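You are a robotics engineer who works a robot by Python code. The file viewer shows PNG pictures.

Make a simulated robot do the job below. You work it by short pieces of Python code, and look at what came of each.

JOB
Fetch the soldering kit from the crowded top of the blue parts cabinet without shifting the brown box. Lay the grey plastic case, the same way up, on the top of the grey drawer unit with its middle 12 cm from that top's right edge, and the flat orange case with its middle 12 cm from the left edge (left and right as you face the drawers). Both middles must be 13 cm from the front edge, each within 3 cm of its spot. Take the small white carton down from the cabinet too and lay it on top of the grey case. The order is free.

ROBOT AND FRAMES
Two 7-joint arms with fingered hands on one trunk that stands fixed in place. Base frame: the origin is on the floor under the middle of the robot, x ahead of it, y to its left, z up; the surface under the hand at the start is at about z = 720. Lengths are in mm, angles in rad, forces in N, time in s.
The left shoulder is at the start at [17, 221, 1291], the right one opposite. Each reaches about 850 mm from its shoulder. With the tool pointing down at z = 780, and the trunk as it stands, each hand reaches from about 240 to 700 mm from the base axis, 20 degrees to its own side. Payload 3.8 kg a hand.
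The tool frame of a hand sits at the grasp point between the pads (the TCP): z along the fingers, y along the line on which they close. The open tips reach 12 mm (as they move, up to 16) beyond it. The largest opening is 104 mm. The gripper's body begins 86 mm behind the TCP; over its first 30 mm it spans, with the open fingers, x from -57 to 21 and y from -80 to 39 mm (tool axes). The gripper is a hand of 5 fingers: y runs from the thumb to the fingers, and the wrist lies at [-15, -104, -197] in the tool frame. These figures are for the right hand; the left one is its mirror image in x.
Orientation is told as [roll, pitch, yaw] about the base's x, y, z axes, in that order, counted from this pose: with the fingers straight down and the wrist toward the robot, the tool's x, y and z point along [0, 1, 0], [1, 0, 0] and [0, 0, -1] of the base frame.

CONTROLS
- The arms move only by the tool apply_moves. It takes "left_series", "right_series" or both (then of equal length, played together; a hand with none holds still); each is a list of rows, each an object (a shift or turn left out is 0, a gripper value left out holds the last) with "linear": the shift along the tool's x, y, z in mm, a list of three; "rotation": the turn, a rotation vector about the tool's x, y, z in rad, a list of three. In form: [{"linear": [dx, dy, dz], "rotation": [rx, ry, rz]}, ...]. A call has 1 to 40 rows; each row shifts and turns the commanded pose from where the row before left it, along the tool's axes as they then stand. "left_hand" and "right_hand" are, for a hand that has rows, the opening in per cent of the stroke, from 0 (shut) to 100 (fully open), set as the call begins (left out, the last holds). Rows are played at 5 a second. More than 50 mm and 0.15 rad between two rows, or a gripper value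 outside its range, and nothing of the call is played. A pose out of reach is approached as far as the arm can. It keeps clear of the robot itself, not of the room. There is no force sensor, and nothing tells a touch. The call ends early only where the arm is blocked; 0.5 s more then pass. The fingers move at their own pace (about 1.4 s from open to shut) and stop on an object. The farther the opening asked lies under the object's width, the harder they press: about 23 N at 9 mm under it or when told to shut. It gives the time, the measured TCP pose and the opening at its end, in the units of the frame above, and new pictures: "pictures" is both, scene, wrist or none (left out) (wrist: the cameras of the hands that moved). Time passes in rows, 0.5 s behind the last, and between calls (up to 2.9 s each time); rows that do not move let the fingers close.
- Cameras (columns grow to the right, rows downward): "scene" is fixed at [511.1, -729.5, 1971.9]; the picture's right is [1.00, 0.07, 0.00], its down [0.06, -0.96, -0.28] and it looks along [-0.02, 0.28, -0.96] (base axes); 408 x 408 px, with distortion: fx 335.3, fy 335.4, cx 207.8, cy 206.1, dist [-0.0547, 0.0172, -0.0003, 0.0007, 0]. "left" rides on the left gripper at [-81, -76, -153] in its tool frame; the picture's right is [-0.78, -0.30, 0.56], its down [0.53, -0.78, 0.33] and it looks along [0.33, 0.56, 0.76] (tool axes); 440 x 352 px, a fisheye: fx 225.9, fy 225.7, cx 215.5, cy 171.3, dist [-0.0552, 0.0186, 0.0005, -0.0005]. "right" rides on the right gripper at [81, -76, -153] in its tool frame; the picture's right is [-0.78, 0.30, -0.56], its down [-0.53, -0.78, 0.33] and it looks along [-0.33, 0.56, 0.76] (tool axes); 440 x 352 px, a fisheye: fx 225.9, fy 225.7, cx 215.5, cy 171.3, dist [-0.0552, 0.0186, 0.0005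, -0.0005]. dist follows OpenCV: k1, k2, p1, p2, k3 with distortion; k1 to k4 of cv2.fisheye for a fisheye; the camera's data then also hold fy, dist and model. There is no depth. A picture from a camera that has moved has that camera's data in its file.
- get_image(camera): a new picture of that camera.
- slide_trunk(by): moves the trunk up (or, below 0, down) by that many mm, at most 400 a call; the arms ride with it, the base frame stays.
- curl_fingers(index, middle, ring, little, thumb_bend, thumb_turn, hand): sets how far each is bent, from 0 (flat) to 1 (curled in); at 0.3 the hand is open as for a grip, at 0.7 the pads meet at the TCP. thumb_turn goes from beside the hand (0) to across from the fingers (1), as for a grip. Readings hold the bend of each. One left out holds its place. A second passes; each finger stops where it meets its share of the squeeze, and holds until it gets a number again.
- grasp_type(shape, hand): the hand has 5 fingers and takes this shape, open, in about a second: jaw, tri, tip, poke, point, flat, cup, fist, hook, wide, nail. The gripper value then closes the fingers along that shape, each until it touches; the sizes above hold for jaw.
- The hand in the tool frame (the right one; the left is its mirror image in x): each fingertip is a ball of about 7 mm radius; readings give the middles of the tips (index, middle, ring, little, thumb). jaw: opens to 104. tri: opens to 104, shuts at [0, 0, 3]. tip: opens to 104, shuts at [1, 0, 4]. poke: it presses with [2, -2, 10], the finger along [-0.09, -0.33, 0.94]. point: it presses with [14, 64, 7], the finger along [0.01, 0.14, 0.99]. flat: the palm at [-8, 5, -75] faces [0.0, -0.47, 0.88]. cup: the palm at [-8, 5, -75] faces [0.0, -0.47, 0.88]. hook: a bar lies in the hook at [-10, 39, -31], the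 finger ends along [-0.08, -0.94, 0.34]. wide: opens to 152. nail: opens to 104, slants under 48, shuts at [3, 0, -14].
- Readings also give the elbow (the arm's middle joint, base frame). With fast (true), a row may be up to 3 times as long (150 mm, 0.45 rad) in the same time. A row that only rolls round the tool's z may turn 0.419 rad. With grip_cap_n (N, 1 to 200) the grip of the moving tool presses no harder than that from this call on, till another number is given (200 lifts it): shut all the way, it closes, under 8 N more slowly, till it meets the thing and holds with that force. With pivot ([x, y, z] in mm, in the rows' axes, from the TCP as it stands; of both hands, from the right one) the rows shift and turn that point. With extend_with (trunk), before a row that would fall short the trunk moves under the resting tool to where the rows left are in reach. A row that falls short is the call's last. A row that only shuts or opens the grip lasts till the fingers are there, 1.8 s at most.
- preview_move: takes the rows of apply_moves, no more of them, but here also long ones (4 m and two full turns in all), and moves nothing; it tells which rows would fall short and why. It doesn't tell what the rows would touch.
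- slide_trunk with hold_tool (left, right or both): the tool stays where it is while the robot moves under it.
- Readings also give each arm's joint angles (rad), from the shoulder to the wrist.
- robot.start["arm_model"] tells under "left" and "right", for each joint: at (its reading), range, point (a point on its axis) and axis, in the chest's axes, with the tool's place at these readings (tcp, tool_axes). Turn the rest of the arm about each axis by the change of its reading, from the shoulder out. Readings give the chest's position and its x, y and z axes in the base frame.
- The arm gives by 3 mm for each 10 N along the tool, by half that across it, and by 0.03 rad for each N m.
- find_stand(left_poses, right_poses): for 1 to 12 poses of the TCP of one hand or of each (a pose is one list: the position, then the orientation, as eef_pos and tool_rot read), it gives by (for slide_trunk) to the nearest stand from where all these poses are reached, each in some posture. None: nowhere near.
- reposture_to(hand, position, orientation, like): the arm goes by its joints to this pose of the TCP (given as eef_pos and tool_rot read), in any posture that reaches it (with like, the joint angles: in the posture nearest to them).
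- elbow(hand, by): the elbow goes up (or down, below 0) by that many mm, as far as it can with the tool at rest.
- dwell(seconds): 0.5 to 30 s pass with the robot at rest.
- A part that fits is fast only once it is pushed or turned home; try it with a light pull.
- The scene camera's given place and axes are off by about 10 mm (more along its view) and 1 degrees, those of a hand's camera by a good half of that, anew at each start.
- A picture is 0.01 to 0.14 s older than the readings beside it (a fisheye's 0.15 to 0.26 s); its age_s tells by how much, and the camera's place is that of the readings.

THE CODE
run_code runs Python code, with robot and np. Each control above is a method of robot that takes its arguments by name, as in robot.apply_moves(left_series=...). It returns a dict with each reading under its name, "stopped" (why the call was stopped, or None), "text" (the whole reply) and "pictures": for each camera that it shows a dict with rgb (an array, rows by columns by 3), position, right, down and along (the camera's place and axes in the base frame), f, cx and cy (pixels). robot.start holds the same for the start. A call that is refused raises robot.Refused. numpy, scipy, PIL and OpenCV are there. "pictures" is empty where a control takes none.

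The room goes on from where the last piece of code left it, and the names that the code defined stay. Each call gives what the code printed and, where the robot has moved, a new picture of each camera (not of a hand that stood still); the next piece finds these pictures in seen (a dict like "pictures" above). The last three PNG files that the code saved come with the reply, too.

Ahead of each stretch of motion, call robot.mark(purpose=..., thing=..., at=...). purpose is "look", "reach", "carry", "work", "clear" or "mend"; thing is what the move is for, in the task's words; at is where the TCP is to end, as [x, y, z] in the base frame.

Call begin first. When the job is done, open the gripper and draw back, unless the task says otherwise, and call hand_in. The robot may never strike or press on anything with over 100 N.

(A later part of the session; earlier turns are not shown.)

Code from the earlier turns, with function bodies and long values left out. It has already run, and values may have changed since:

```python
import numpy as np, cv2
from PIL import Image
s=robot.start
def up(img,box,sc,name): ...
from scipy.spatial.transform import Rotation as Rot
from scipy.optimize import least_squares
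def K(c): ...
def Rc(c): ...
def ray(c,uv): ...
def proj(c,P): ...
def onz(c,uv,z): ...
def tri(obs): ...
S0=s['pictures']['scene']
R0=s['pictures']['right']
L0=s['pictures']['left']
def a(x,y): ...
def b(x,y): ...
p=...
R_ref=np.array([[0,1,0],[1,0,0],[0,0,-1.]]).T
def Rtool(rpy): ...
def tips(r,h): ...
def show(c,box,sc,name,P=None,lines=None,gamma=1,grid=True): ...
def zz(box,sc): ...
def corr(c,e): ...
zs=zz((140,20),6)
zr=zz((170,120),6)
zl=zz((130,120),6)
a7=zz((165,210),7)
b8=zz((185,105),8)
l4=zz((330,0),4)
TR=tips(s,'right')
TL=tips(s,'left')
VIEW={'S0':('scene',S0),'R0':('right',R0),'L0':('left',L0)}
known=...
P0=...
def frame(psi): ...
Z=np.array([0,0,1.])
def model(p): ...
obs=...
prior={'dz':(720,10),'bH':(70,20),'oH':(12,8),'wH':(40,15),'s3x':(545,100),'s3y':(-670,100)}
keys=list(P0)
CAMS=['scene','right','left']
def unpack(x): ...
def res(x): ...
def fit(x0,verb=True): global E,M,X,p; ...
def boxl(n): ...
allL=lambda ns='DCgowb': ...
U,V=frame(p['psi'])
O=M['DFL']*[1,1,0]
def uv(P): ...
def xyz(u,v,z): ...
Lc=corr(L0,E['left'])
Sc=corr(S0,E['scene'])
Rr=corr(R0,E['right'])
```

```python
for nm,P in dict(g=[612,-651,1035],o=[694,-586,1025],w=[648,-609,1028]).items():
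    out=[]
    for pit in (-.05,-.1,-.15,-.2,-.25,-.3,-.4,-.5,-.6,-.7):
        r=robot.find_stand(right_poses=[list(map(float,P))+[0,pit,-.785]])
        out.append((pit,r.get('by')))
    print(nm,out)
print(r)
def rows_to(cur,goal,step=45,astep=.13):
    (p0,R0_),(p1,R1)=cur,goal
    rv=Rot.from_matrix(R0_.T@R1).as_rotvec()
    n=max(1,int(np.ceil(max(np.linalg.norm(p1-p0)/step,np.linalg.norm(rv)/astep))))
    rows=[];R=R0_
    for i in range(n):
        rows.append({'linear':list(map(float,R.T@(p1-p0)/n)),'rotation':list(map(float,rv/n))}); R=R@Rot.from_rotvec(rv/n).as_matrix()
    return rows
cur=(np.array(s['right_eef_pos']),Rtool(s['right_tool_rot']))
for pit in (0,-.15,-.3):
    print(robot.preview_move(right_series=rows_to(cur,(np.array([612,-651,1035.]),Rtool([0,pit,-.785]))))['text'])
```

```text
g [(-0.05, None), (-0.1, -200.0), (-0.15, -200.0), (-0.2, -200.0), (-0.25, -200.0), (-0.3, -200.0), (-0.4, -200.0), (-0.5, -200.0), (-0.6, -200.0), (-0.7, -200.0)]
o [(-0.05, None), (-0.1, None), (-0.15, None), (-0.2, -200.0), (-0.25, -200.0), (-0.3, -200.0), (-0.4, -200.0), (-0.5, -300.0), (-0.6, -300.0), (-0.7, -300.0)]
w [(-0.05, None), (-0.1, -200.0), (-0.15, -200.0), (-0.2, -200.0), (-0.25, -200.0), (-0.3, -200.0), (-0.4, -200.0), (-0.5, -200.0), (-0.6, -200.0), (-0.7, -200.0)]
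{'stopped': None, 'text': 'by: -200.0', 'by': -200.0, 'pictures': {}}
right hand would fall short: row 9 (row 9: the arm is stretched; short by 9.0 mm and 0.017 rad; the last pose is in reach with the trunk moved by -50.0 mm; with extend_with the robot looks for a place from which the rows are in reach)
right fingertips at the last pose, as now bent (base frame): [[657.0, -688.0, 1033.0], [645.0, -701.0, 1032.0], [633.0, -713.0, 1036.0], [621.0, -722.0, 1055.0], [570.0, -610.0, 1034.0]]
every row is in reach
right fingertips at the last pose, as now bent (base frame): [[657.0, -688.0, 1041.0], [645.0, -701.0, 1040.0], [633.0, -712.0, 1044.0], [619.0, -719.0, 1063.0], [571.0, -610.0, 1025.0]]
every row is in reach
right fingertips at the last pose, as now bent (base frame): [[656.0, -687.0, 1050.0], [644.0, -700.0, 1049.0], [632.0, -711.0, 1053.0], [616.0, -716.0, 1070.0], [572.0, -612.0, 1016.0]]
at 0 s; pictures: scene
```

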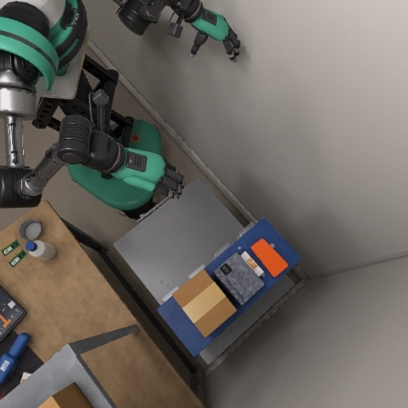

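```python
import re,time
for nm,P in dict(g=[612,-651,1035],o=[694,-586,1025],w=[648,-609,1028]).items():
  for pit,yaw in ((0,-.785),(-.1,-.785),(-.2,-.785),(0,.785),(0,-2.356)):
    t=robot.preview_move(right_series=rows_to(cur,(np.array(P,float),Rtool([0,pit,yaw]))))['text'].split('\n')[0]
    print(nm,pit,yaw,t[:260])
for zz_ in (1090,900):
  for x in range(720,960,30):
    t=robot.preview_move(right_series=rows_to(cur,(np.array([x,-221,zz_],float),Rtool([0,0,0]))))['text'].split('\n')[0]
    print(x,zz_,t[:220])
```

```text
g 0 -0.785 right hand would fall short: row 9 (row 9: the arm is stretched; short by 9.0 mm and 0.017 rad; the last pose is in reach with the trunk moved by -50.0 mm; with extend_with the robot looks for a place from which the rows are in reach)
g -0.1 -0.785 every row is in reach
g -0.2 -0.785 every row is in reach
g 0 0.785 right hand would fall short: row 7, 8, 9 (row 7: the arm is stretched; short by 34.0 mm and 0.07 rad; no clear posture reaches the last pose from here; with extend_with the robot looks for a place from which the rows are in reach)
g 0 -2.356 right hand would fall short: row 15, 16, 17, 18, 19 (row 15: the arm is stretched; short by 6.0 mm and 0.035 rad; no clear posture reaches the last pose from here; with extend_with the robot looks for a place from which the rows are in reach)
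o 0 -0.785 right hand would fall short: row 8, 9 (row 8: the arm is stretched; short by 6.0 mm and 0.017 rad; no clear posture reaches the last pose from here; with extend_with the robot looks for a place from which the rows are in reach)
o -0.1 -0.785 right hand would fall short: row 9 (row 9: the arm is stretched; short by 32.0 mm and 0.07 rad; the last pose is in reach with the trunk moved by -150.0 mm; with extend_with the robot looks for a place from which the rows are in reach)
o -0.2 -0.785 right hand would fall short: row 9 (row 9: the arm is stretched; short by 15.0 mm and 0.035 rad; the last pose is in reach with the trunk moved by -50.0 mm; with extend_with the robot looks for a place from which the rows are in reach)
o 0 0.785 right hand would fall short: row 6, 7, 8, 9 (row 6: the arm is stretched; short by 4.0 mm and 0.0 rad; no clear posture reaches the last pose from here; with extend_with the robot looks for a place from which the rows are in reach)
o 0 -2.356 right hand would fall short: row 14, 15, 16, 17, 18, 19 (row 14: the arm is stretched; short by 11.0 mm and 0.07 rad; no clear posture reaches the last pose from here; with extend_with the robot looks for a place from which the rows are in reach)
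w 0 -0.785 right hand would fall short: row 9 (row 9: the arm is stretched; short by 18.0 mm and 0.035 rad; the last pose is in reach with the trunk moved by -100.0 mm; with extend_with the robot looks for a place from which the rows are in reach)
w -0.1 -0.785 every row is in reach
w -0.2 -0.785 every row is in reach
w 0 0.785 right hand would fall short: row 7, 8, 9 (row 7: the arm is stretched; short by 33.0 mm and 0.07 rad; no clear posture reaches the last pose from here; with extend_with the robot looks for a place from which the rows are in reach)
w 0 -2.356 right hand would fall short: row 15, 16, 17, 18, 19 (row 15: the arm is stretched; short by 15.0 mm and 0.087 rad; no clear posture reaches the last pose from here; with extend_with the robot looks for a place from which the rows are in reach)
720 1090 every row is in reach
750 1090 right hand would fall short: row 11 (row 11: the arm is stretched; short by 7.0 mm and 0.0 rad; the last pose is in reach with the trunk moved by -50.0 mm; with extend_with the robot looks for a place from which the rows
780 1090 right hand would fall short: row 11 (row 11: the arm is stretched; short by 46.0 mm and 0.0 rad; no clear posture reaches the last pose from here; it does with the tool turned by [0.0, -0.524, 0.0] rad about the base axe
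810 1090 right hand would fall short: row 11, 12 (row 11: the arm is stretched; short by 39.0 mm and 0.0 rad; no clear posture reaches the last pose from here; with extend_with the robot looks for a place from which the rows are 
840 1090 right hand would fall short: row 11, 12, 13 (row 11: the arm is stretched; short by 35.0 mm and 0.0 rad; no clear posture reaches the last pose from here; with extend_with the robot looks for a place from which the rows 
870 1090 right hand would fall short: row 10, 11, 12, 13 (row 10: the arm is stretched; short by 23.0 mm and 0.0 rad; no clear posture reaches the last pose from here; with extend_with the robot looks for a place from which the r
900 1090 right hand would fall short: row 10, 11, 12, 13, 14 (row 10: the arm is stretched; short by 19.0 mm and 0.0 rad; no clear posture reaches the last pose from here; with extend_with the robot looks for a place from which t
930 1090 right hand would fall short: row 10, 11, 12, 13, 14 (row 10: the arm is stretched; short by 47.0 mm and 0.0 rad; no clear posture reaches the last pose from here; with extend_with the robot looks for a place from which t
720 900 right hand would fall short: row 13 (row 13: the arm is stretched; short by 8.0 mm and 0.0 rad; the last pose is in reach with the trunk moved by -150.0 mm; with extend_with the robot looks for a place from which the row
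750 900 right hand would fall short: row 13 (row 13: the arm is stretched; short by 44.0 mm and 0.0 rad; the last pose is in reach with the trunk moved by -200.0 mm; with extend_with the robot looks for a place from which the ro
780 900 right hand would fall short: row 13, 14 (row 13: the arm is stretched; short by 40.0 mm and 0.0 rad; the last pose is in reach with the trunk moved by -150.0 mm; with extend_with the robot looks for a place from which th
810 900 right hand would fall short: row 12, 13, 14 (row 12: the arm is stretched; short by 29.0 mm and 0.0 rad; the last pose is in reach with the trunk moved by -250.0 mm; with extend_with the robot looks for a place from whic
840 900 right hand would fall short: row 11, 12, 13, 14 (row 11: the arm is stretched; short by 16.0 mm and 0.0 rad; no clear posture reaches the last pose from here; with extend_with the robot looks for a place from which the r
870 900 right hand would fall short: row 11, 12, 13, 14, 15 (row 11: the arm is stretched; short by 12.0 mm and 0.0 rad; no clear posture reaches the last pose from here; with extend_with the robot looks for a place from which t
900 900 right hand would fall short: row 11, 12, 13, 14, 15 (row 11: the arm is stretched; short by 40.0 mm and 0.0 rad; no clear posture reaches the last pose from here; with extend_with the robot looks for a place from which t
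930 900 right hand would fall short: row 11, 12, 13, 14, 15, 16 (row 11: the arm is stretched; short by 34.0 mm and 0.0 rad; no clear posture reaches the last pose from here; with extend_with the robot looks for a place from whi
at 0 s; pictures: scene
```

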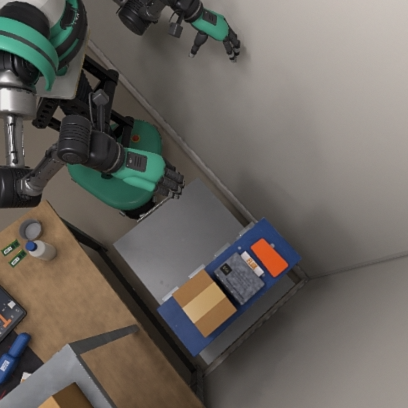

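```python
from scipy.spatial.transform import Slerp
from scipy.interpolate import PchipInterpolator
last=s
def pose(h,r=None):
    r=r or last
    return np.array(r[h+'_eef_pos'],float),Rtool(r[h+'_tool_rot'])
def path(start,wps,step=40,astep=.12,n=None,ease=True):
    ps=[start]+[(np.array(q,float),Rtool(o) if np.ndim(o)==1 else o) for q,o in wps]
    d=[max(np.linalg.norm(ps[i+1][0]-ps[i][0])/step,Rot.from_matrix(ps[i][1].T@ps[i+1][1]).magnitude()/astep,1e-3) for i in range(len(ps)-1)]
    t=np.r_[0,np.cumsum(d)]
    pos=PchipInterpolator(t,np.array([q[0] for q in ps])) if len(ps)>2 else (lambda x:ps[0][0]+np.outer(x/t[-1],ps[1][0]-ps[0][0]))
    sl=Slerp(t,Rot.from_matrix([q[1] for q in ps]))
    N=n or int(np.ceil(t[-1]))+(1 if ease else 0)
    while True:
        w=np.ones(N)
        if ease and N>=3: w[0]=.55;w[-1]=.45
        tt=np.clip(np.r_[0,np.cumsum(w)]/w.sum()*t[-1],0,t[-1])
        P=pos(tt);Rs=sl(tt).as_matrix()
        rows=[{'linear':list(map(float,Rs[i].T@(P[i+1]-P[i]))),'rotation':list(map(float,Rot.from_matrix(Rs[i].T@Rs[i+1]).as_rotvec()))} for i in range(N)]
        if max(np.linalg.norm(r['linear']) for r in rows)<49.5 and max(np.linalg.norm(r['rotation']) for r in rows)<.148: return rows
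        N+=1
def rep(r,hs=('right',)):
    global last; last=r
    print('t',r['t'],'stopped',r['stopped'])
    for h in hs: print(h,'uv',uv(r[h+'_eef_pos']),r[h+'_eef_pos'],r[h+'_tool_rot'],'w',r[h+'_gripper_width'],'elbow uv',uv(r[h+'_elbow']),'q',r[h+'_joint angles'],'\n bend',r[h+'_bend'],r[h+'_fingertips'])
    return r
Y=p['psi']
Lrows=path(pose('left'),[([425,-95,1040],[0,-.25,-.55])],n=9)
Rrows=path(pose('right'),[(xyz(180,345,1270),[0,0,Y])],n=9)
r=robot.preview_move(left_series=Lrows,right_series=Rrows);print(r)
print(uv([425,-95,1040]))
```

```text
{'stopped': None, 'text': 'every row is in reach\nleft fingertips at the last pose, as now bent (base frame): [[470.0, -130.0, 1051.0], [480.0, -116.0, 1051.0], [489.0, -102.0, 1055.0], [490.0, -85.0, 1072.0], [376.0, -66.0, 1023.0]]\nright fingertips at the last pose, as now bent (base frame): [[628.0, -649.0, 1267.0], [617.0, -662.0, 1266.0], [605.0, -674.0, 1270.0], [593.0, -683.0, 1289.0], [541.0, -571.0, 1268.0]]', 'every row is in reach': '', 'left fingertips at the last pose, as now bent (base frame)': [[470.0, -130.0, 1051.0], [480.0, -116.0, 1051.0], [489.0, -102.0, 1055.0], [490.0, -85.0, 1072.0], [376.0, -66.0, 1023.0]], 'right fingertips at the last pose, as now bent (base frame)': [[628.0, -649.0, 1267.0], [617.0, -662.0, 1266.0], [605.0, -674.0, 1270.0], [593.0, -683.0, 1289.0], [541.0, -571.0, 1268.0]], 'pictures': {}}
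[ -74.5 -132.1 1040. ]
at 0 s; pictures: scene
```

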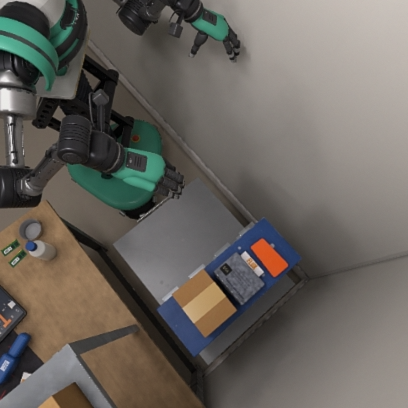

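```python
AM=s['arm_model']
def fk(h,q,cp=None,ca=None):
    m=AM[h];cp=np.array(s['chest position'] if cp is None else cp);ca=np.array(s['chest axes'] if ca is None else ca).T
    R=np.eye(3);t=np.zeros(3);pts=[];axs=[]
    for i in range(7):
        pt=R@np.array(m['point'][i])+t;ax=R@np.array(m['axis'][i]);ax/=np.linalg.norm(ax)
        pts.append(cp+ca@pt);axs.append(ca@ax)
        Ri=Rot.from_rotvec(ax*(q[i]-m['at'][i])).as_matrix();R=Ri@R;t=Ri@(t-pt)+pt
    Rt=ca@R@np.array(m['tool_axes']).T
    return cp+ca@(R@np.array(m['tcp'])+t),Rot.from_matrix(Rt).as_matrix(),np.array(pts),np.array(axs)
def ik(h,q,P,R,cp=None,ca=None,it=60):
    q=np.array(q,float);rg=np.array(AM[h]['range'])
    for _ in range(it):
        p_,R_,pts,axs=fk(h,q,cp,ca)
        e=np.r_[(P-p_)/200,Rot.from_matrix(R@R_.T).as_rotvec()]
        J=np.vstack([np.cross(axs,p_-pts).T/200,axs.T])
        q=np.clip(q+J.T@np.linalg.solve(J@J.T+1e-3*np.eye(6),e)*.6,rg[:,0],rg[:,1])
    return q,np.linalg.norm(e[:3])*200,pts
q=s['left_joint angles'];P_,R_=pose('left')
for row in Lrows:
    P_=P_+R_@row['linear'];R_=R_@Rot.from_rotvec(row['rotation']).as_matrix()
    q,e,pts=ik('left',q,P_,R_)
    tp=P_+np.array(s['left_fingertips'])@R_.T
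    print(np.round(q,2).tolist(),round(e,1),'elbow',uv(pts[3]),'wrist',uv(pts[5]),'min tip u',min(uv(t)[0] for t in tp).round())
```

```text
[0.87, -0.27, -0.57, 1.69, -0.11, -1.98, 0.54] 0.0 elbow [-101.5 -419.3 1126.8] wrist [ -81.8 -200.6 1372.3] min tip u -214.0
[0.79, -0.24, -0.6, 1.77, -0.09, -1.92, 0.52] 0.0 elbow [ -99.4 -434.  1107.4] wrist [ -76.  -212.9 1350.3] min tip u -203.0
[0.72, -0.2, -0.64, 1.83, -0.07, -1.86, 0.49] 0.0 elbow [ -97.6 -450.3 1089.7] wrist [ -71.  -224.8 1328.2] min tip u -192.0
[0.65, -0.16, -0.67, 1.89, -0.05, -1.79, 0.47] 0.0 elbow [ -96.1 -467.9 1073.6] wrist [ -66.6 -236.4 1305.9] min tip u -181.0
[0.58, -0.11, -0.7, 1.94, -0.03, -1.71, 0.44] 0.0 elbow [ -95.  -486.6 1059.4] wrist [ -62.9 -247.4 1283.5] min tip u -170.0
[0.52, -0.06, -0.72, 1.98, -0.01, -1.62, 0.41] 0.0 elbow [ -94.5 -506.  1047.1] wrist [ -59.7 -258.  1261. ] min tip u -158.0
[0.46, -0.01, -0.75, 2.01, 0.01, -1.53, 0.38] 0.0 elbow [ -94.5 -525.9 1036.9] wrist [ -57.2 -268.  1238.3] min tip u -146.0
[0.41, 0.04, -0.77, 2.04, 0.03, -1.44, 0.35] 0.0 elbow [ -95.1 -545.8 1028.8] wrist [ -55.1 -277.5 1215.5] min tip u -134.0
[0.39, 0.06, -0.78, 2.04, 0.04, -1.39, 0.34] 0.0 elbow [ -95.6 -554.6 1025.9] wrist [ -54.4 -281.5 1205.3] min tip u -129.0
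at 0 s; pictures: none, as the robot has not moved
```

```python
robot.mark(purpose='reach',thing='grey plastic case',at=[612,-651,1035])
r1=rep(robot.apply_moves(left_series=Lrows,right_series=Rrows,pictures='both'),('left','right'))
print(r1['chest position'],r1['chest axes'])
R1=r1['pictures']['right'];S1=r1['pictures']['scene'];L1=r1['pictures']['left']
show(corr(R1,E['right']),(80,60,340,320),4,'a.png',lines=allL())
show(R1,(80,60,340,320),4,'b.png')
```

```text
t 2.0 stopped stopped in row 8 (left hand): the arm was blocked; the commanded pose is now the measured one
left uv [ -94.9 -124.7 1090.5] [444.7, -85.8, 1090.5] [-0.007, -0.171, -0.369] w 103.4 elbow uv [-170.  -508.  1086.8] q [0.759, 0.133, -0.902, 1.972, 0.213, -1.621, 0.693] 
 bend [0.3, 0.3, 0.3, 0.3, 0.3, 0.97] [[-6.0, 58.3, 3.0], [10.5, 58.4, 4.5], [28.4, 60.3, -0.6], [43.5, 57.2, -18.8], [-0.3, -59.1, 1.8]]
right uv [ 195.2  266.  1267.4] [516.6, -567.1, 1267.4] [0.001, 0.009, -0.53] w 103.7 elbow uv [ 419.6  -95.5 1421.9] q [-0.372, 2.089, 0.377, 1.25, 1.763, -1.08, 0.487] 
 bend [0.3, 0.3, 0.3, 0.3, 0.3, 0.97] [[6.7, 59.2, 3.0], [-10.8, 58.5, 3.8], [-26.9, 59.9, 0.1], [-43.7, 57.8, -19.2], [0.4, -59.1, 1.4]]
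[-25.7, -0.9, 1292.4] [[0.9997, 0.0001, -0.0227], [-0.0001, 1.0, 0.0003], [0.0227, -0.0003, 0.9997]]
at 2 s; pictures: scene, right, left, a.png, b.png
```

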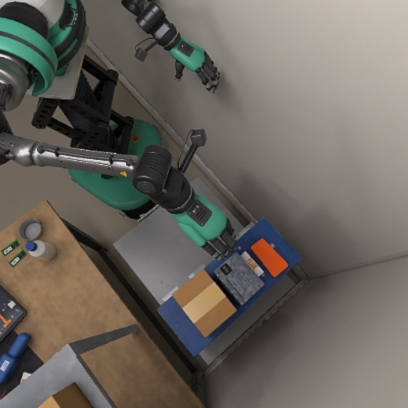

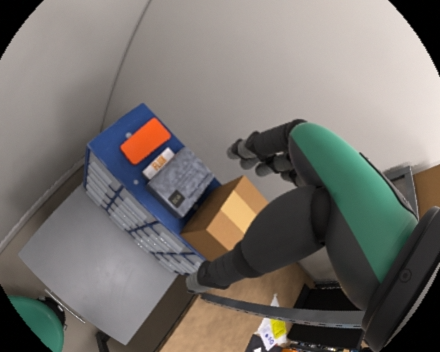

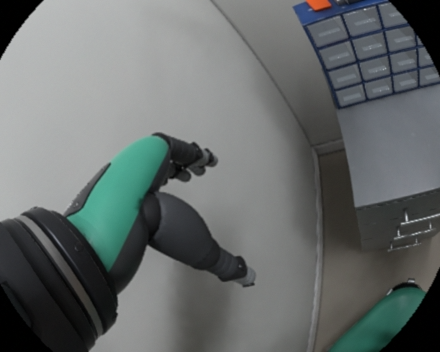

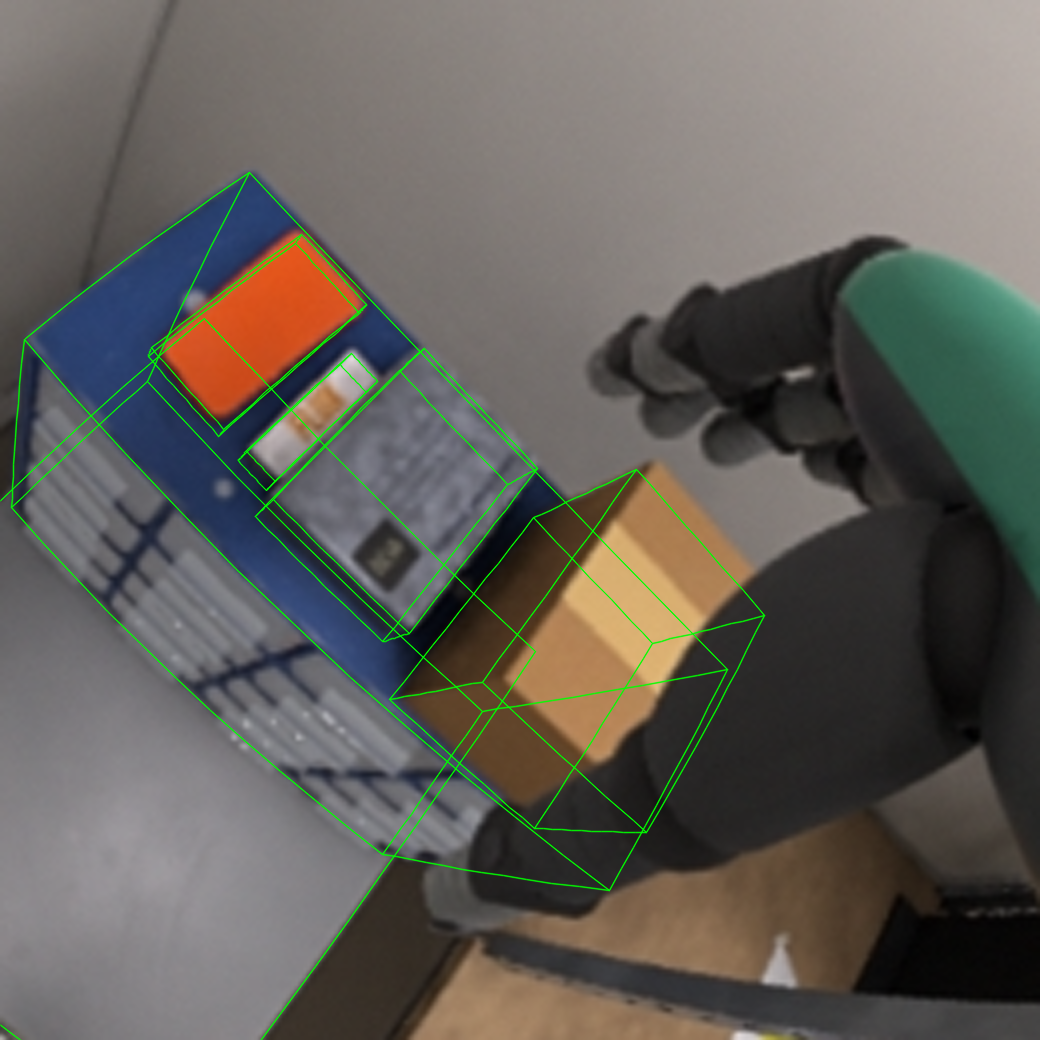

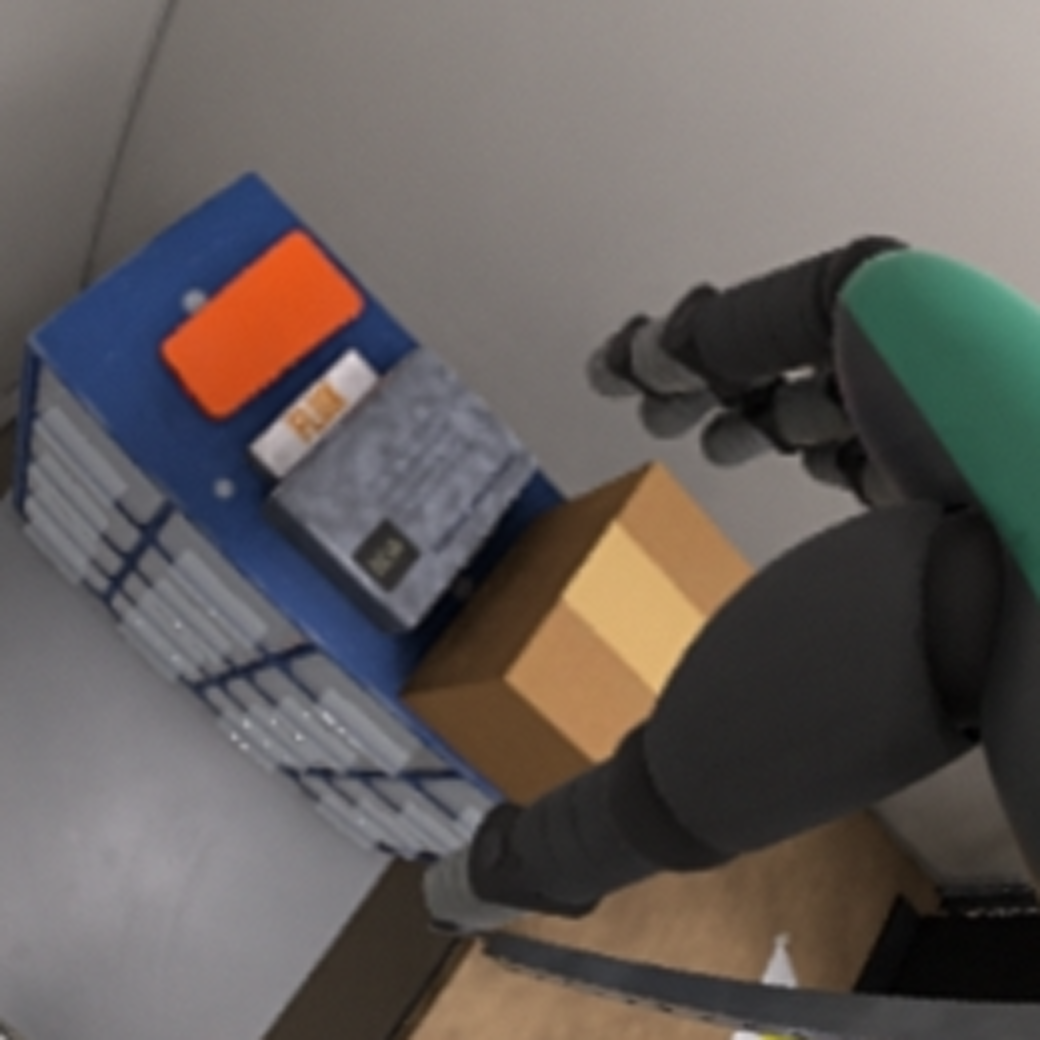

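```python
print(r1['text'])
g=robot.get_image(camera='right'); print(g.keys())
for k in seen: print(k,seen[k]['position'],r1['pictures'][k]['position'],np.abs(seen[k]['rgb'].astype(int)-r1['pictures'][k]['rgb']).mean())
for h,rows in(('right',Rrows),('left',Lrows)):
    q=s[h+'_joint angles'];P_,R_=pose(h,s)
    for row in rows[:7]:
        P_=P_+R_@row['linear'];R_=R_@Rot.from_rotvec(row['rotation']).as_matrix()
        q,e,pts=ik(h,q,P_,R_)
        print(h,uv(P_),np.round(q,2).tolist(),round(e,1),'elbow',uv(pts[3]))
    P_,R_,pts,_=fk(h,r1[h+'_joint angles'],r1['chest position'],r1['chest axes']);print('fk',P_,r1[h+'_eef_pos'],[uv(x) for x in pts])
R1=seen['right'];S1=seen['scene'];L1=seen['left']
show(R1,(105,95,255,245),7,'a.png',gamma=.75)
show(L1,(280,0,440,280),4,'b.png',gamma=.75)
show(S1,(0,0,260,260),4,'c.png',gamma=.75)
```

```text
t: 2.0
left_eef_pos: [444.7, -85.8, 1090.5]
left_tool_rot: [-0.007, -0.171, -0.369]
left_gripper_width: 103.4
left_shape: jaw
left_bend: [0.3, 0.3, 0.3, 0.3, 0.3, 0.97]
left_fingertips: [[-6.0, 58.3, 3.0], [10.5, 58.4, 4.5], [28.4, 60.3, -0.6], [43.5, 57.2, -18.8], [-0.3, -59.1, 1.8]]
left_joint angles: [0.759, 0.133, -0.902, 1.972, 0.213, -1.621, 0.693]
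left_elbow: [226.2, 238.0, 1086.8]
right_eef_pos: [516.6, -567.1, 1267.4]
right_tool_rot: [0.001, 0.009, -0.53]
right_gripper_width: 103.7
right_shape: jaw
right_bend: [0.3, 0.3, 0.3, 0.3, 0.3, 0.97]
right_fingertips: [[6.7, 59.2, 3.0], [-10.8, 58.5, 3.8], [-26.9, 59.9, 0.1], [-43.7, 57.8, -19.2], [0.4, -59.1, 1.4]]
right_joint angles: [-0.372, 2.089, 0.377, 1.25, 1.763, -1.08, 0.487]
right_elbow: [102.1, -470.8, 1421.9]
left joints allow a turn about the tool's z of: [3.665, -0.698]
right joints allow a turn about the tool's z of: [1.396, -1.047]
trunk travel left (down, up): [-362.0, 94.0]
chest position: [-25.7, -0.9, 1292.4]
chest axes: [[0.9997, 0.0001, -0.0227], [-0.0001, 1.0, 0.0003], [0.0227, -0.0003, 0.9997]]
stopped in row 8 (left hand): the arm was blocked; the commanded pose is now the measured one
dict_keys(['stopped', 'text', 'taken', 'pictures'])
scene [ 511.1 -729.5 1971.9] [ 511.1 -729.5 1971.9] 0.8015346661540433
right [ 494.7 -461.  1420.3] [ 494.7 -461.  1420.3] 10.230843233471074
left [ 320.7 -123.7 1228.8] [ 320.7 -123.7 1228.8] 0.9139398243801653
right [ 214.5  119.9 1258.5] [0.25, 1.27, 0.52, 1.87, 1.29, -1.72, 0.18] 0.0 elbow [ 473.8 -102.9 1226.4]
right [ 209.9  150.1 1260.1] [0.3, 1.39, 0.35, 1.77, 1.32, -1.6, 0.26] 0.0 elbow [ 480.6 -100.8 1260.1]
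right [ 205.2  180.3 1261.6] [0.25, 1.71, 0.14, 1.66, 1.52, -1.31, 0.36] 0.0 elbow [ 493.8 -115.  1342.3]
right [ 200.6  210.5 1263.2] [-0.01, 1.89, 0.23, 1.54, 1.63, -1.17, 0.42] 0.0 elbow [ 475.2 -114.8 1388. ]
right [ 196.   240.8 1264.7] [-0.2, 2.0, 0.3, 1.41, 1.7, -1.1, 0.47] 0.0 elbow [ 447.9 -107.4 1413. ]
right [ 191.4  271.  1266.2] [-0.37, 2.11, 0.35, 1.25, 1.77, -1.06, 0.51] 0.0 elbow [ 415.4  -97.2 1427.5]
right [ 186.7  301.2 1267.8] [-0.54, 2.21, 0.41, 1.05, 1.85, -1.05, 0.52] 0.0 elbow [ 377.9  -85.2 1432.2]
fk [ 516.5 -567.6 1266.6] [516.6, -567.1, 1267.4] [array([ 256.5, -382.4, 1291.8]), array([ 305.4, -333.6, 1291.7]), array([ 347.5, -268.1, 1331.7]), array([ 421.5,  -98.4, 1423.4]), array([ 376.7,   -1.5, 1445.8]), array([ 236.6,  170.9, 1464.7]), array([ 228.2,  202.5, 1420.5])]
left [-142.9 -110.4 1176.9] [0.87, -0.27, -0.57, 1.69, -0.11, -1.98, 0.54] 0.0 elbow [-101.5 -419.3 1126.8]
left [-133.7 -113.3 1158.5] [0.79, -0.24, -0.6, 1.77, -0.09, -1.92, 0.52] 0.0 elbow [ -99.4 -434.  1107.4]
left [-124.5 -116.2 1140.1] [0.72, -0.2, -0.64, 1.83, -0.07, -1.86, 0.49] 0.0 elbow [ -97.6 -450.3 1089.7]
left [-115.4 -119.1 1121.8] [0.65, -0.16, -0.67, 1.89, -0.05, -1.79, 0.47] 0.0 elbow [ -96.1 -467.9 1073.6]
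left [-106.2 -122.  1103.4] [0.58, -0.11, -0.7, 1.94, -0.03, -1.71, 0.44] 0.0 elbow [ -95.  -486.6 1059.4]
left [ -97. -125. 1085.] [0.52, -0.06, -0.72, 1.98, -0.01, -1.62, 0.41] 0.0 elbow [ -94.5 -506.  1047.1]
left [ -87.8 -127.9 1066.6] [0.46, -0.01, -0.75, 2.01, 0.01, -1.53, 0.38] 0.0 elbow [ -94.5 -525.9 1036.9]
fk [ 444.2  -85.6 1091.3] [444.7, -85.8, 1090.5] [array([  41.1, -597.1, 1291.7]), array([  -7.8, -645.8, 1291.8]), array([ -57.2, -612.7, 1227.5]), array([-167.2, -508.2, 1087.4]), array([-140.3, -413.5, 1134.2]), array([ -54.8, -256.6, 1267.8]), array([ -70.7, -219.8, 1230.2])]
at 2 s; pictures: a.png, b.png, c.png
```

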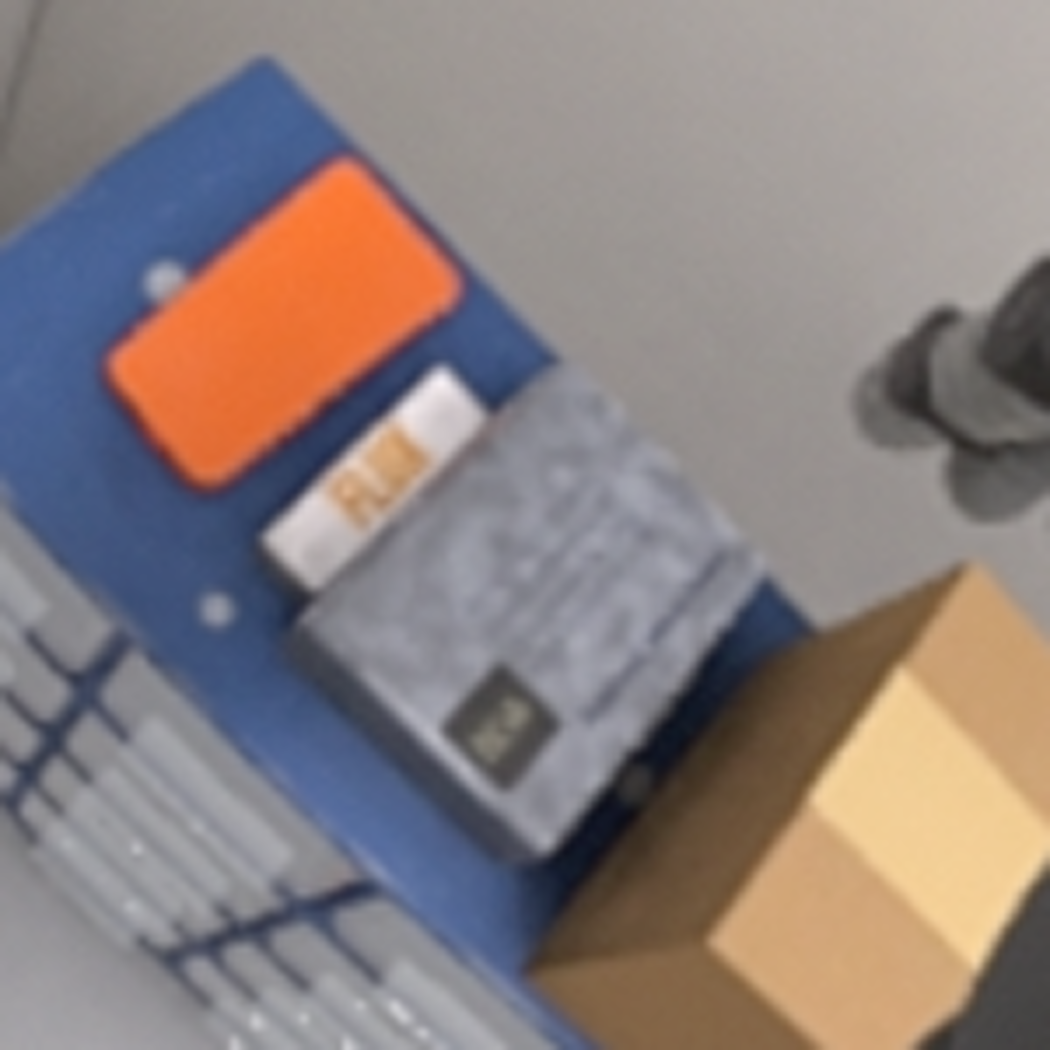

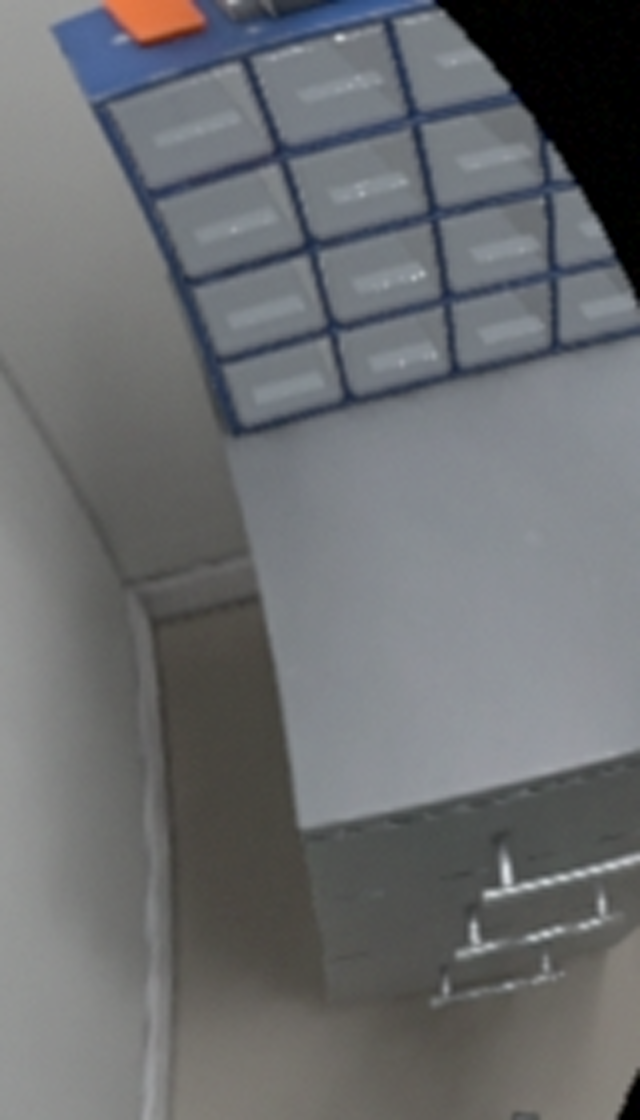

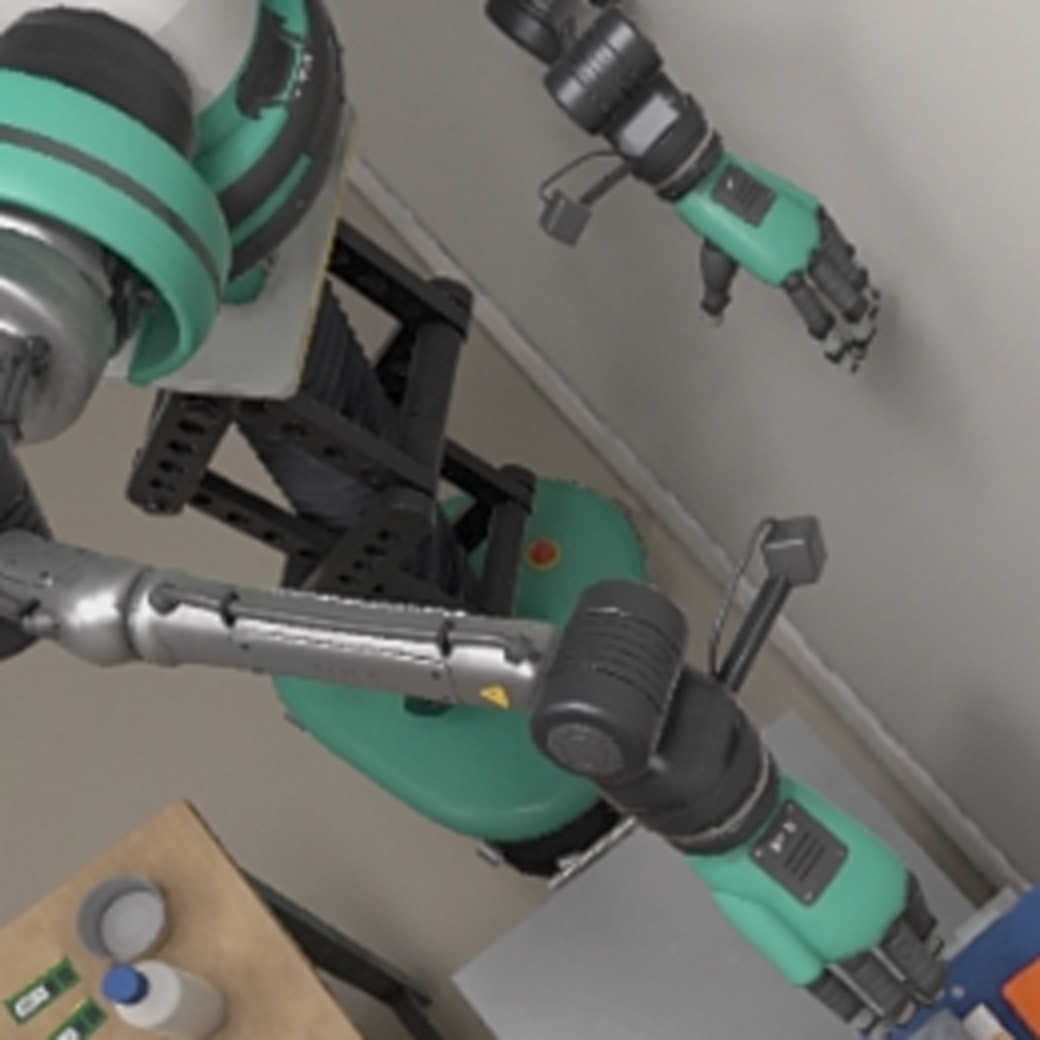

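```python
VIEW.update({'R1':('right',R1),'L1':('left',L1),'S1':('scene',S1)})
q7=zz((105,95),7); l1=zz((280,0),4); s4=zz((0,0),4); rb=zz((80,60),4)
obs+=[('R1','CBL',q7(267,50),.5),('R1','CFL',rb(25,338),.6),('R1','s1',q7(216,610),.3),('R1','s2',q7(165,283),.5),('R1','s3',q7(635,781),.5),('R0','s3',b8(565,803),.6),('R1','label',q7(500,727),.3),
('R1','oFL',q7(99,368),.6),('R1','oFR',q7(205,500),.6),('R1','oBR',q7(472,290),.6),('R1','oBL',q7(347,146),.6),
('R1','wFL',q7(259,538),.5),('R1','wFR',q7(311,595),.5),('R1','wBL',q7(443,362),.5),('R1','wBR',q7(490,414),.6),
('R1','gFL',q7(295,622),.5),('R1','gFR',q7(547,858),.5),('R1','gBL',q7(570,356),.7),('R1','gBR',q7(776,563),.7),
('R1','bFL',q7(706,942),.5),('R1','bBL',q7(974,559),.5),('R1','bFLb',q7(524,970),.6),
('R1','DFL',(19.5,255),1),('R1','DFR',(124.5,344.5),1),
('L1','CFL',l1(92,103),.5),('L1','CBL',l1(51,28),.6),('L1','CFLb',l1(231,437),.6),('L1','DFL',l1(301,829),.5),('L1','spot',l1(532,537),.5),('L1','s1',l1(254,29),.5),('L1','s2',l1(122,40),.7),
('L1','oFLb',l1(138,47),.7),('L1','oFRb',l1(208,31),.7)]
obs=[o for o in obs if o[:2] not in (('R0','gFRb'),)]
prior['bH']=(90,50)
fit(X)
U,V=frame(p['psi']);O=M['DFL']*[1,1,0];Y=p['psi']
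for n in 'Cgowb': print(n,[uv(M[n+k]) for k in('FL','FR','BR','BL')])
print([uv(M[k]) for k in('s1','s2','s3')])
show(corr(R1,E['right']),(105,95,255,245),7,'a.png',lines=allL('gowb'),gamma=.75)
show(corr(L1,E['left']),(285,0,375,40),12,'b.png',gamma=.75)
show(corr(L1,E['left']),(285,0,375,40),12,'c.png',lines=allL('Cgowb'),gamma=.75)
```

```text
cost 52.3166350776777
{'psi': (-0.782, 0.005), 'dx': (462.1, 1.9), 'dy': (-243.6, 1.5), 'dz': (718.5, 3.2), 'dW': (418.9, 2.3), 'dD': (550.8, 4.2), 'cpsi': (-0.778, 0.004), 'cx': (677.2, 1.4), 'cy': (-469.7, 1.3), 'cz': (1017.4, 1.8), 'cW': (399.7, 2.0), 'cD': (158.9, 1.3), 's1x': (610.9, 1.0), 's1y': (-566.7, 1.1), 's2x': (704.1, 1.5), 's2y': (-551.7, 1.5), 's3x': (565.2, 1.3), 's3y': (-686.8, 1.5), 'spx': (427.6, 1.8), 'spy': (-502.7, 1.7), 'gx': (612.0, 1.0), 'gy': (-653.9, 1.3), 'gpsi': (-0.786, 0.007), 'gL': (116.1, 1.2), 'gW': (84.9, 1.0), 'gH': (29.0, 1.6), 'lx': (575.3, 1.0), 'ly': (-633.6, 1.2), 'ox': (695.5, 1.7), 'oy': (-587.7, 1.6), 'opsi': (-0.811, 0.017), 'oL': (107.2, 2.0), 'oW': (51.5, 1.8), 'oH': (5.7, 2.8), 'wx': (648.0, 1.2), 'wy': (-610.8, 1.3), 'wpsi': (-0.789, 0.011), 'wL': (78.6, 1.0), 'wW': (19.9, 0.9), 'wH': (13.7, 2.1), 'bx': (522.6, 1.0), 'by': (-725.9, 1.5), 'bpsi': (-0.807, 0.008), 'bL': (130.3, 1.3), 'bW': (99.9, 1.4), 'bH': (99.1, 1.9)}
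scene [4.8 4.  5.8] [ 0.2  0.9 -0.9]
right [-5.6  1.1 14.6] [-1.2  0.  -0.2]
left [-8.4 -2.9 -6.2] [-0.1 -0.1  0. ]
out L0 DBL [-3.1 -1.6]
out R1 oFL [-1.  -1.4]
out R1 oFR [1.6 0. ]
out R1 oBL [1.1 2.1]
out R1 gFL [1.5 0.1]
out R1 DFL [-3.3 -0.3]
out L1 oFLb [0.8 2.3]
out L1 oFRb [1.8 0.5]
C [array([   8.8,  312. , 1017.4]), array([ 408.4,  313.4, 1017.4]), array([ 407.8,  472.4, 1017.4]), array([   8.2,  470.9, 1017.4])]
g [array([ 142.8,  337.6, 1046.4]), array([ 227.7,  337.3, 1046.4]), array([ 228.1,  453.3, 1046.4]), array([ 143.2,  453.7, 1046.4])]
o [array([  52.4,  355.3, 1023.1]), array([ 103.8,  353.8, 1023.1]), array([ 107. ,  460.9, 1023.1]), array([  55.5,  462.4, 1023.1])]
w [array([ 119.3,  351.4, 1031.1]), array([ 139.2,  351.3, 1031.1]), array([ 139.7,  429.9, 1031.1]), array([ 119.8,  430.1, 1031.1])]
b [array([ 248. ,  318.9, 1116.5]), array([ 347.8,  316.4, 1116.5]), array([ 351.1,  446.7, 1116.5]), array([ 251.2,  449.2, 1116.5])]
[array([ 124.4,  333.3, 1019.4]), array([  48. ,  388.8, 1019.4]), array([ 241.8,  385.4, 1019.4])]
at 2 s; pictures: a.png, b.png, c.png
```

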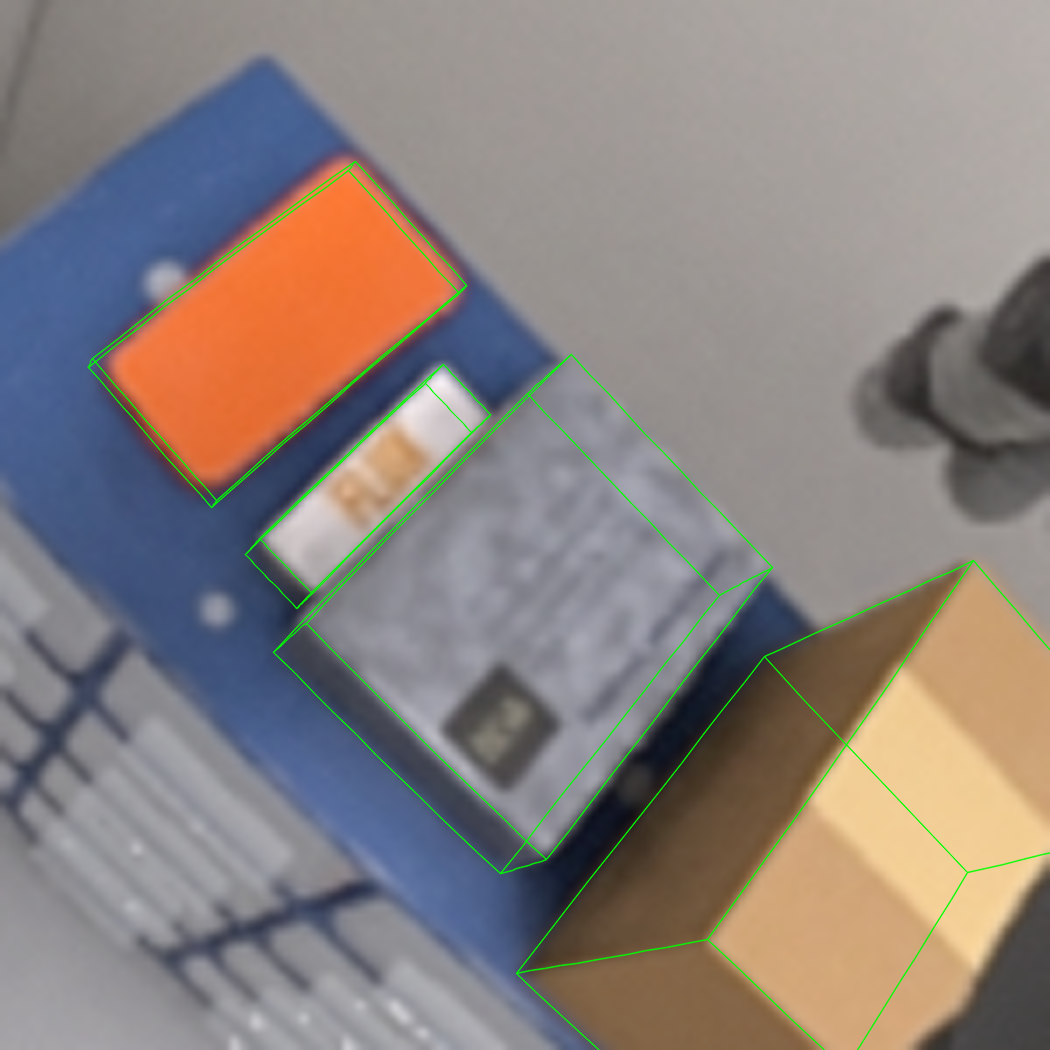

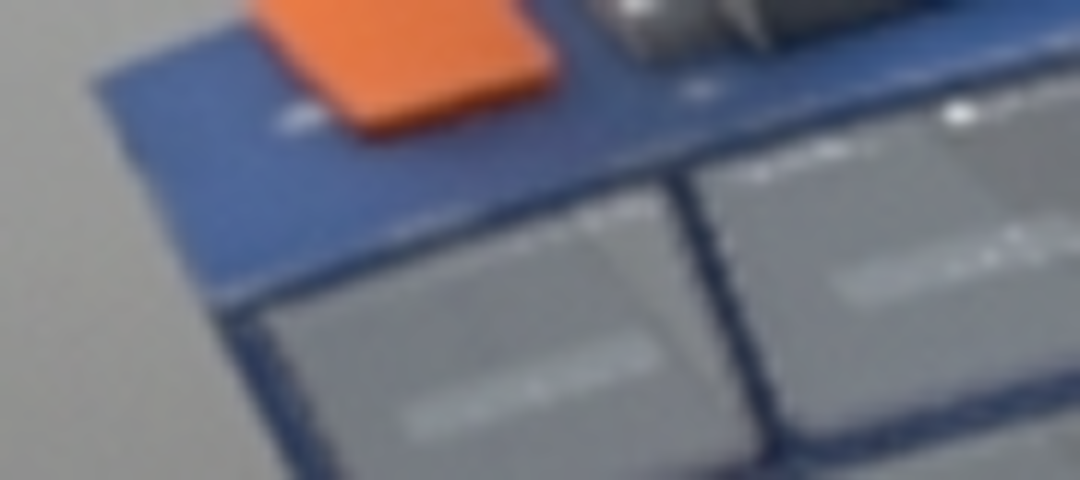

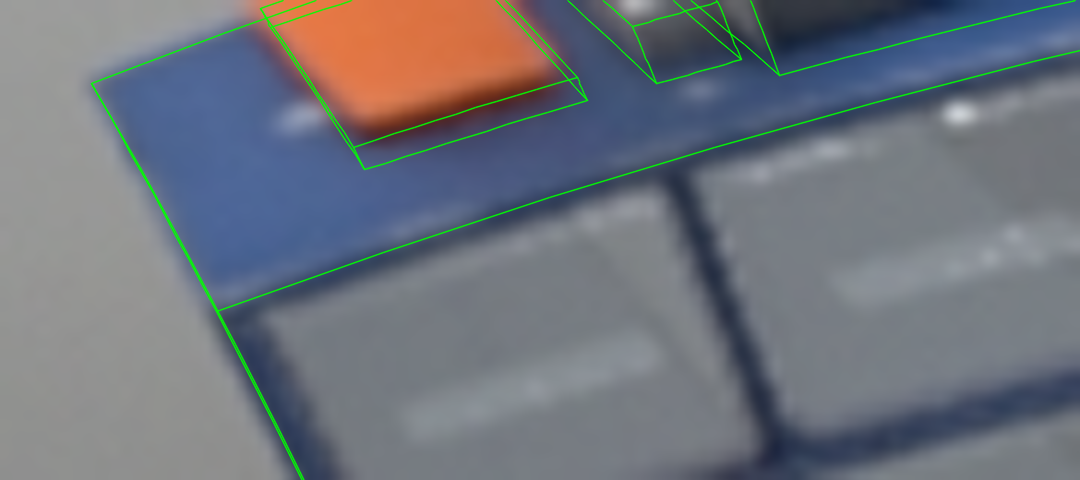

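```python
def camat(h,P,R):
    c0=corr(s['pictures'][h],E[h]);P0_,R0_=pose(h,s);d=dict(c0)
    d['position']=P+R@R0_.T@(c0['position']-P0_);d['right'],d['down'],d['along']=(R@R0_.T@Rc(c0)).T;return d
def sim(h,rows,r=None,verb=True):
    r=r or last
    q=r[h+'_joint angles'];P_,R_=pose(h,r)
    for row in rows:
        P_=P_+R_@row['linear'];R_=R_@Rot.from_rotvec(row['rotation']).as_matrix()
        q,e,pts=ik(h,q,P_,R_,r['chest position'],r['chest axes'])
        if verb: print(uv(P_),np.round(q,2).tolist(),round(e,1),'elbow',uv(pts[3]),'wrist',uv(pts[5]))
    return q,P_,R_
Lg=(xyz(-70,70,1170),[0,-.45,-.85])
Lrows=path(pose('left'),[Lg],n=6)
q,P_,R_=sim('left',Lrows)
for th,dx in((0.1,45),(0.3,45),(.3,80)):
    ca=(Rot.from_euler('y',th).as_matrix()@np.array(last['chest axes']).T).T
    cp=np.array(last['chest position'])+[dx,0,-150]
    q2,e,pts=ik('left',q,P_-150*Z,R_,cp,ca);print(th,dx,np.round(q2,2).tolist(),uv(pts[3]))
c=camat('left',P_-150*Z,R_);print(uv(c['position']),proj(c,[M['oFL'],M['oBR'],M['wFL'],M['gFR'],M['gBR'],xyz(120,130,720),xyz(300,130,720)]))
Rrows=path(pose('right'),[(xyz(178,345,1285),[0,0,Y])],n=6)
print(robot.preview_move(left_series=Lrows,right_series=Rrows)['text'])
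```

```text
[ -96.5 -102.2 1099.2] [0.79, 0.1, -0.9, 1.91, 0.24, -1.55, 0.65] 0.0 elbow [-171.3 -496.3 1093.9] wrist [ -62.7 -241.  1271.4]
[ -90.5  -63.5 1115.1] [0.85, 0.05, -0.89, 1.79, 0.28, -1.43, 0.58] 0.0 elbow [-168.1 -477.1 1107.2] wrist [ -68.7 -214.3 1279. ]
[ -84.6  -24.8 1131. ] [0.91, -0.01, -0.88, 1.66, 0.34, -1.3, 0.48] 0.0 elbow [-163.5 -457.9 1122.5] wrist [ -75.9 -185.8 1286.1]
[ -78.6   13.9 1146.9] [0.98, -0.07, -0.87, 1.5, 0.42, -1.16, 0.38] 0.0 elbow [-157.1 -438.3 1140.6] wrist [ -84.  -155.6 1292.8]
[ -72.7   52.6 1162.8] [1.06, -0.15, -0.85, 1.31, 0.52, -1.02, 0.24] 0.0 elbow [-148.  -418.1 1162.9] wrist [ -92.9 -123.5 1299.3]
[ -70.   70. 1170.] [1.1, -0.18, -0.84, 1.22, 0.57, -0.95, 0.16] 0.0 elbow [-142.5 -408.7 1174.8] wrist [ -97.2 -108.4 1302.2]
0.1 45 [1.11, -0.16, -0.86, 1.43, 0.48, -1.06, 0.25] [-172.2 -389.1  997.2]
0.3 45 [1.3, -0.19, -0.81, 1.42, 0.46, -1.09, 0.21] [-162.6 -386.5  988.3]
0.3 80 [1.24, -0.17, -0.84, 1.56, 0.4, -1.16, 0.28] [-184.9 -370.5  973.2]
[   0.2  -73.8 1131.9] [[255.5  75.5]
 [262.3  57.4]
 [280.   53.8]
 [318.1  21.8]
 [295.1  24.9]
 [390.4 216.4]
 [443.9 163.8]]
every row is in reach
left fingertips at the last pose, as now bent (base frame): [[593.0, -288.0, 1192.0], [606.0, -278.0, 1191.0], [619.0, -266.0, 1195.0], [623.0, -248.0, 1211.0], [528.0, -204.0, 1142.0]]
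right fingertips at the last pose, as now bent (base frame): [[630.0, -650.0, 1280.0], [618.0, -662.0, 1279.0], [607.0, -675.0, 1283.0], [594.0, -684.0, 1302.0], [542.0, -571.0, 1281.0]]
at 2 s; pictures: scene
```

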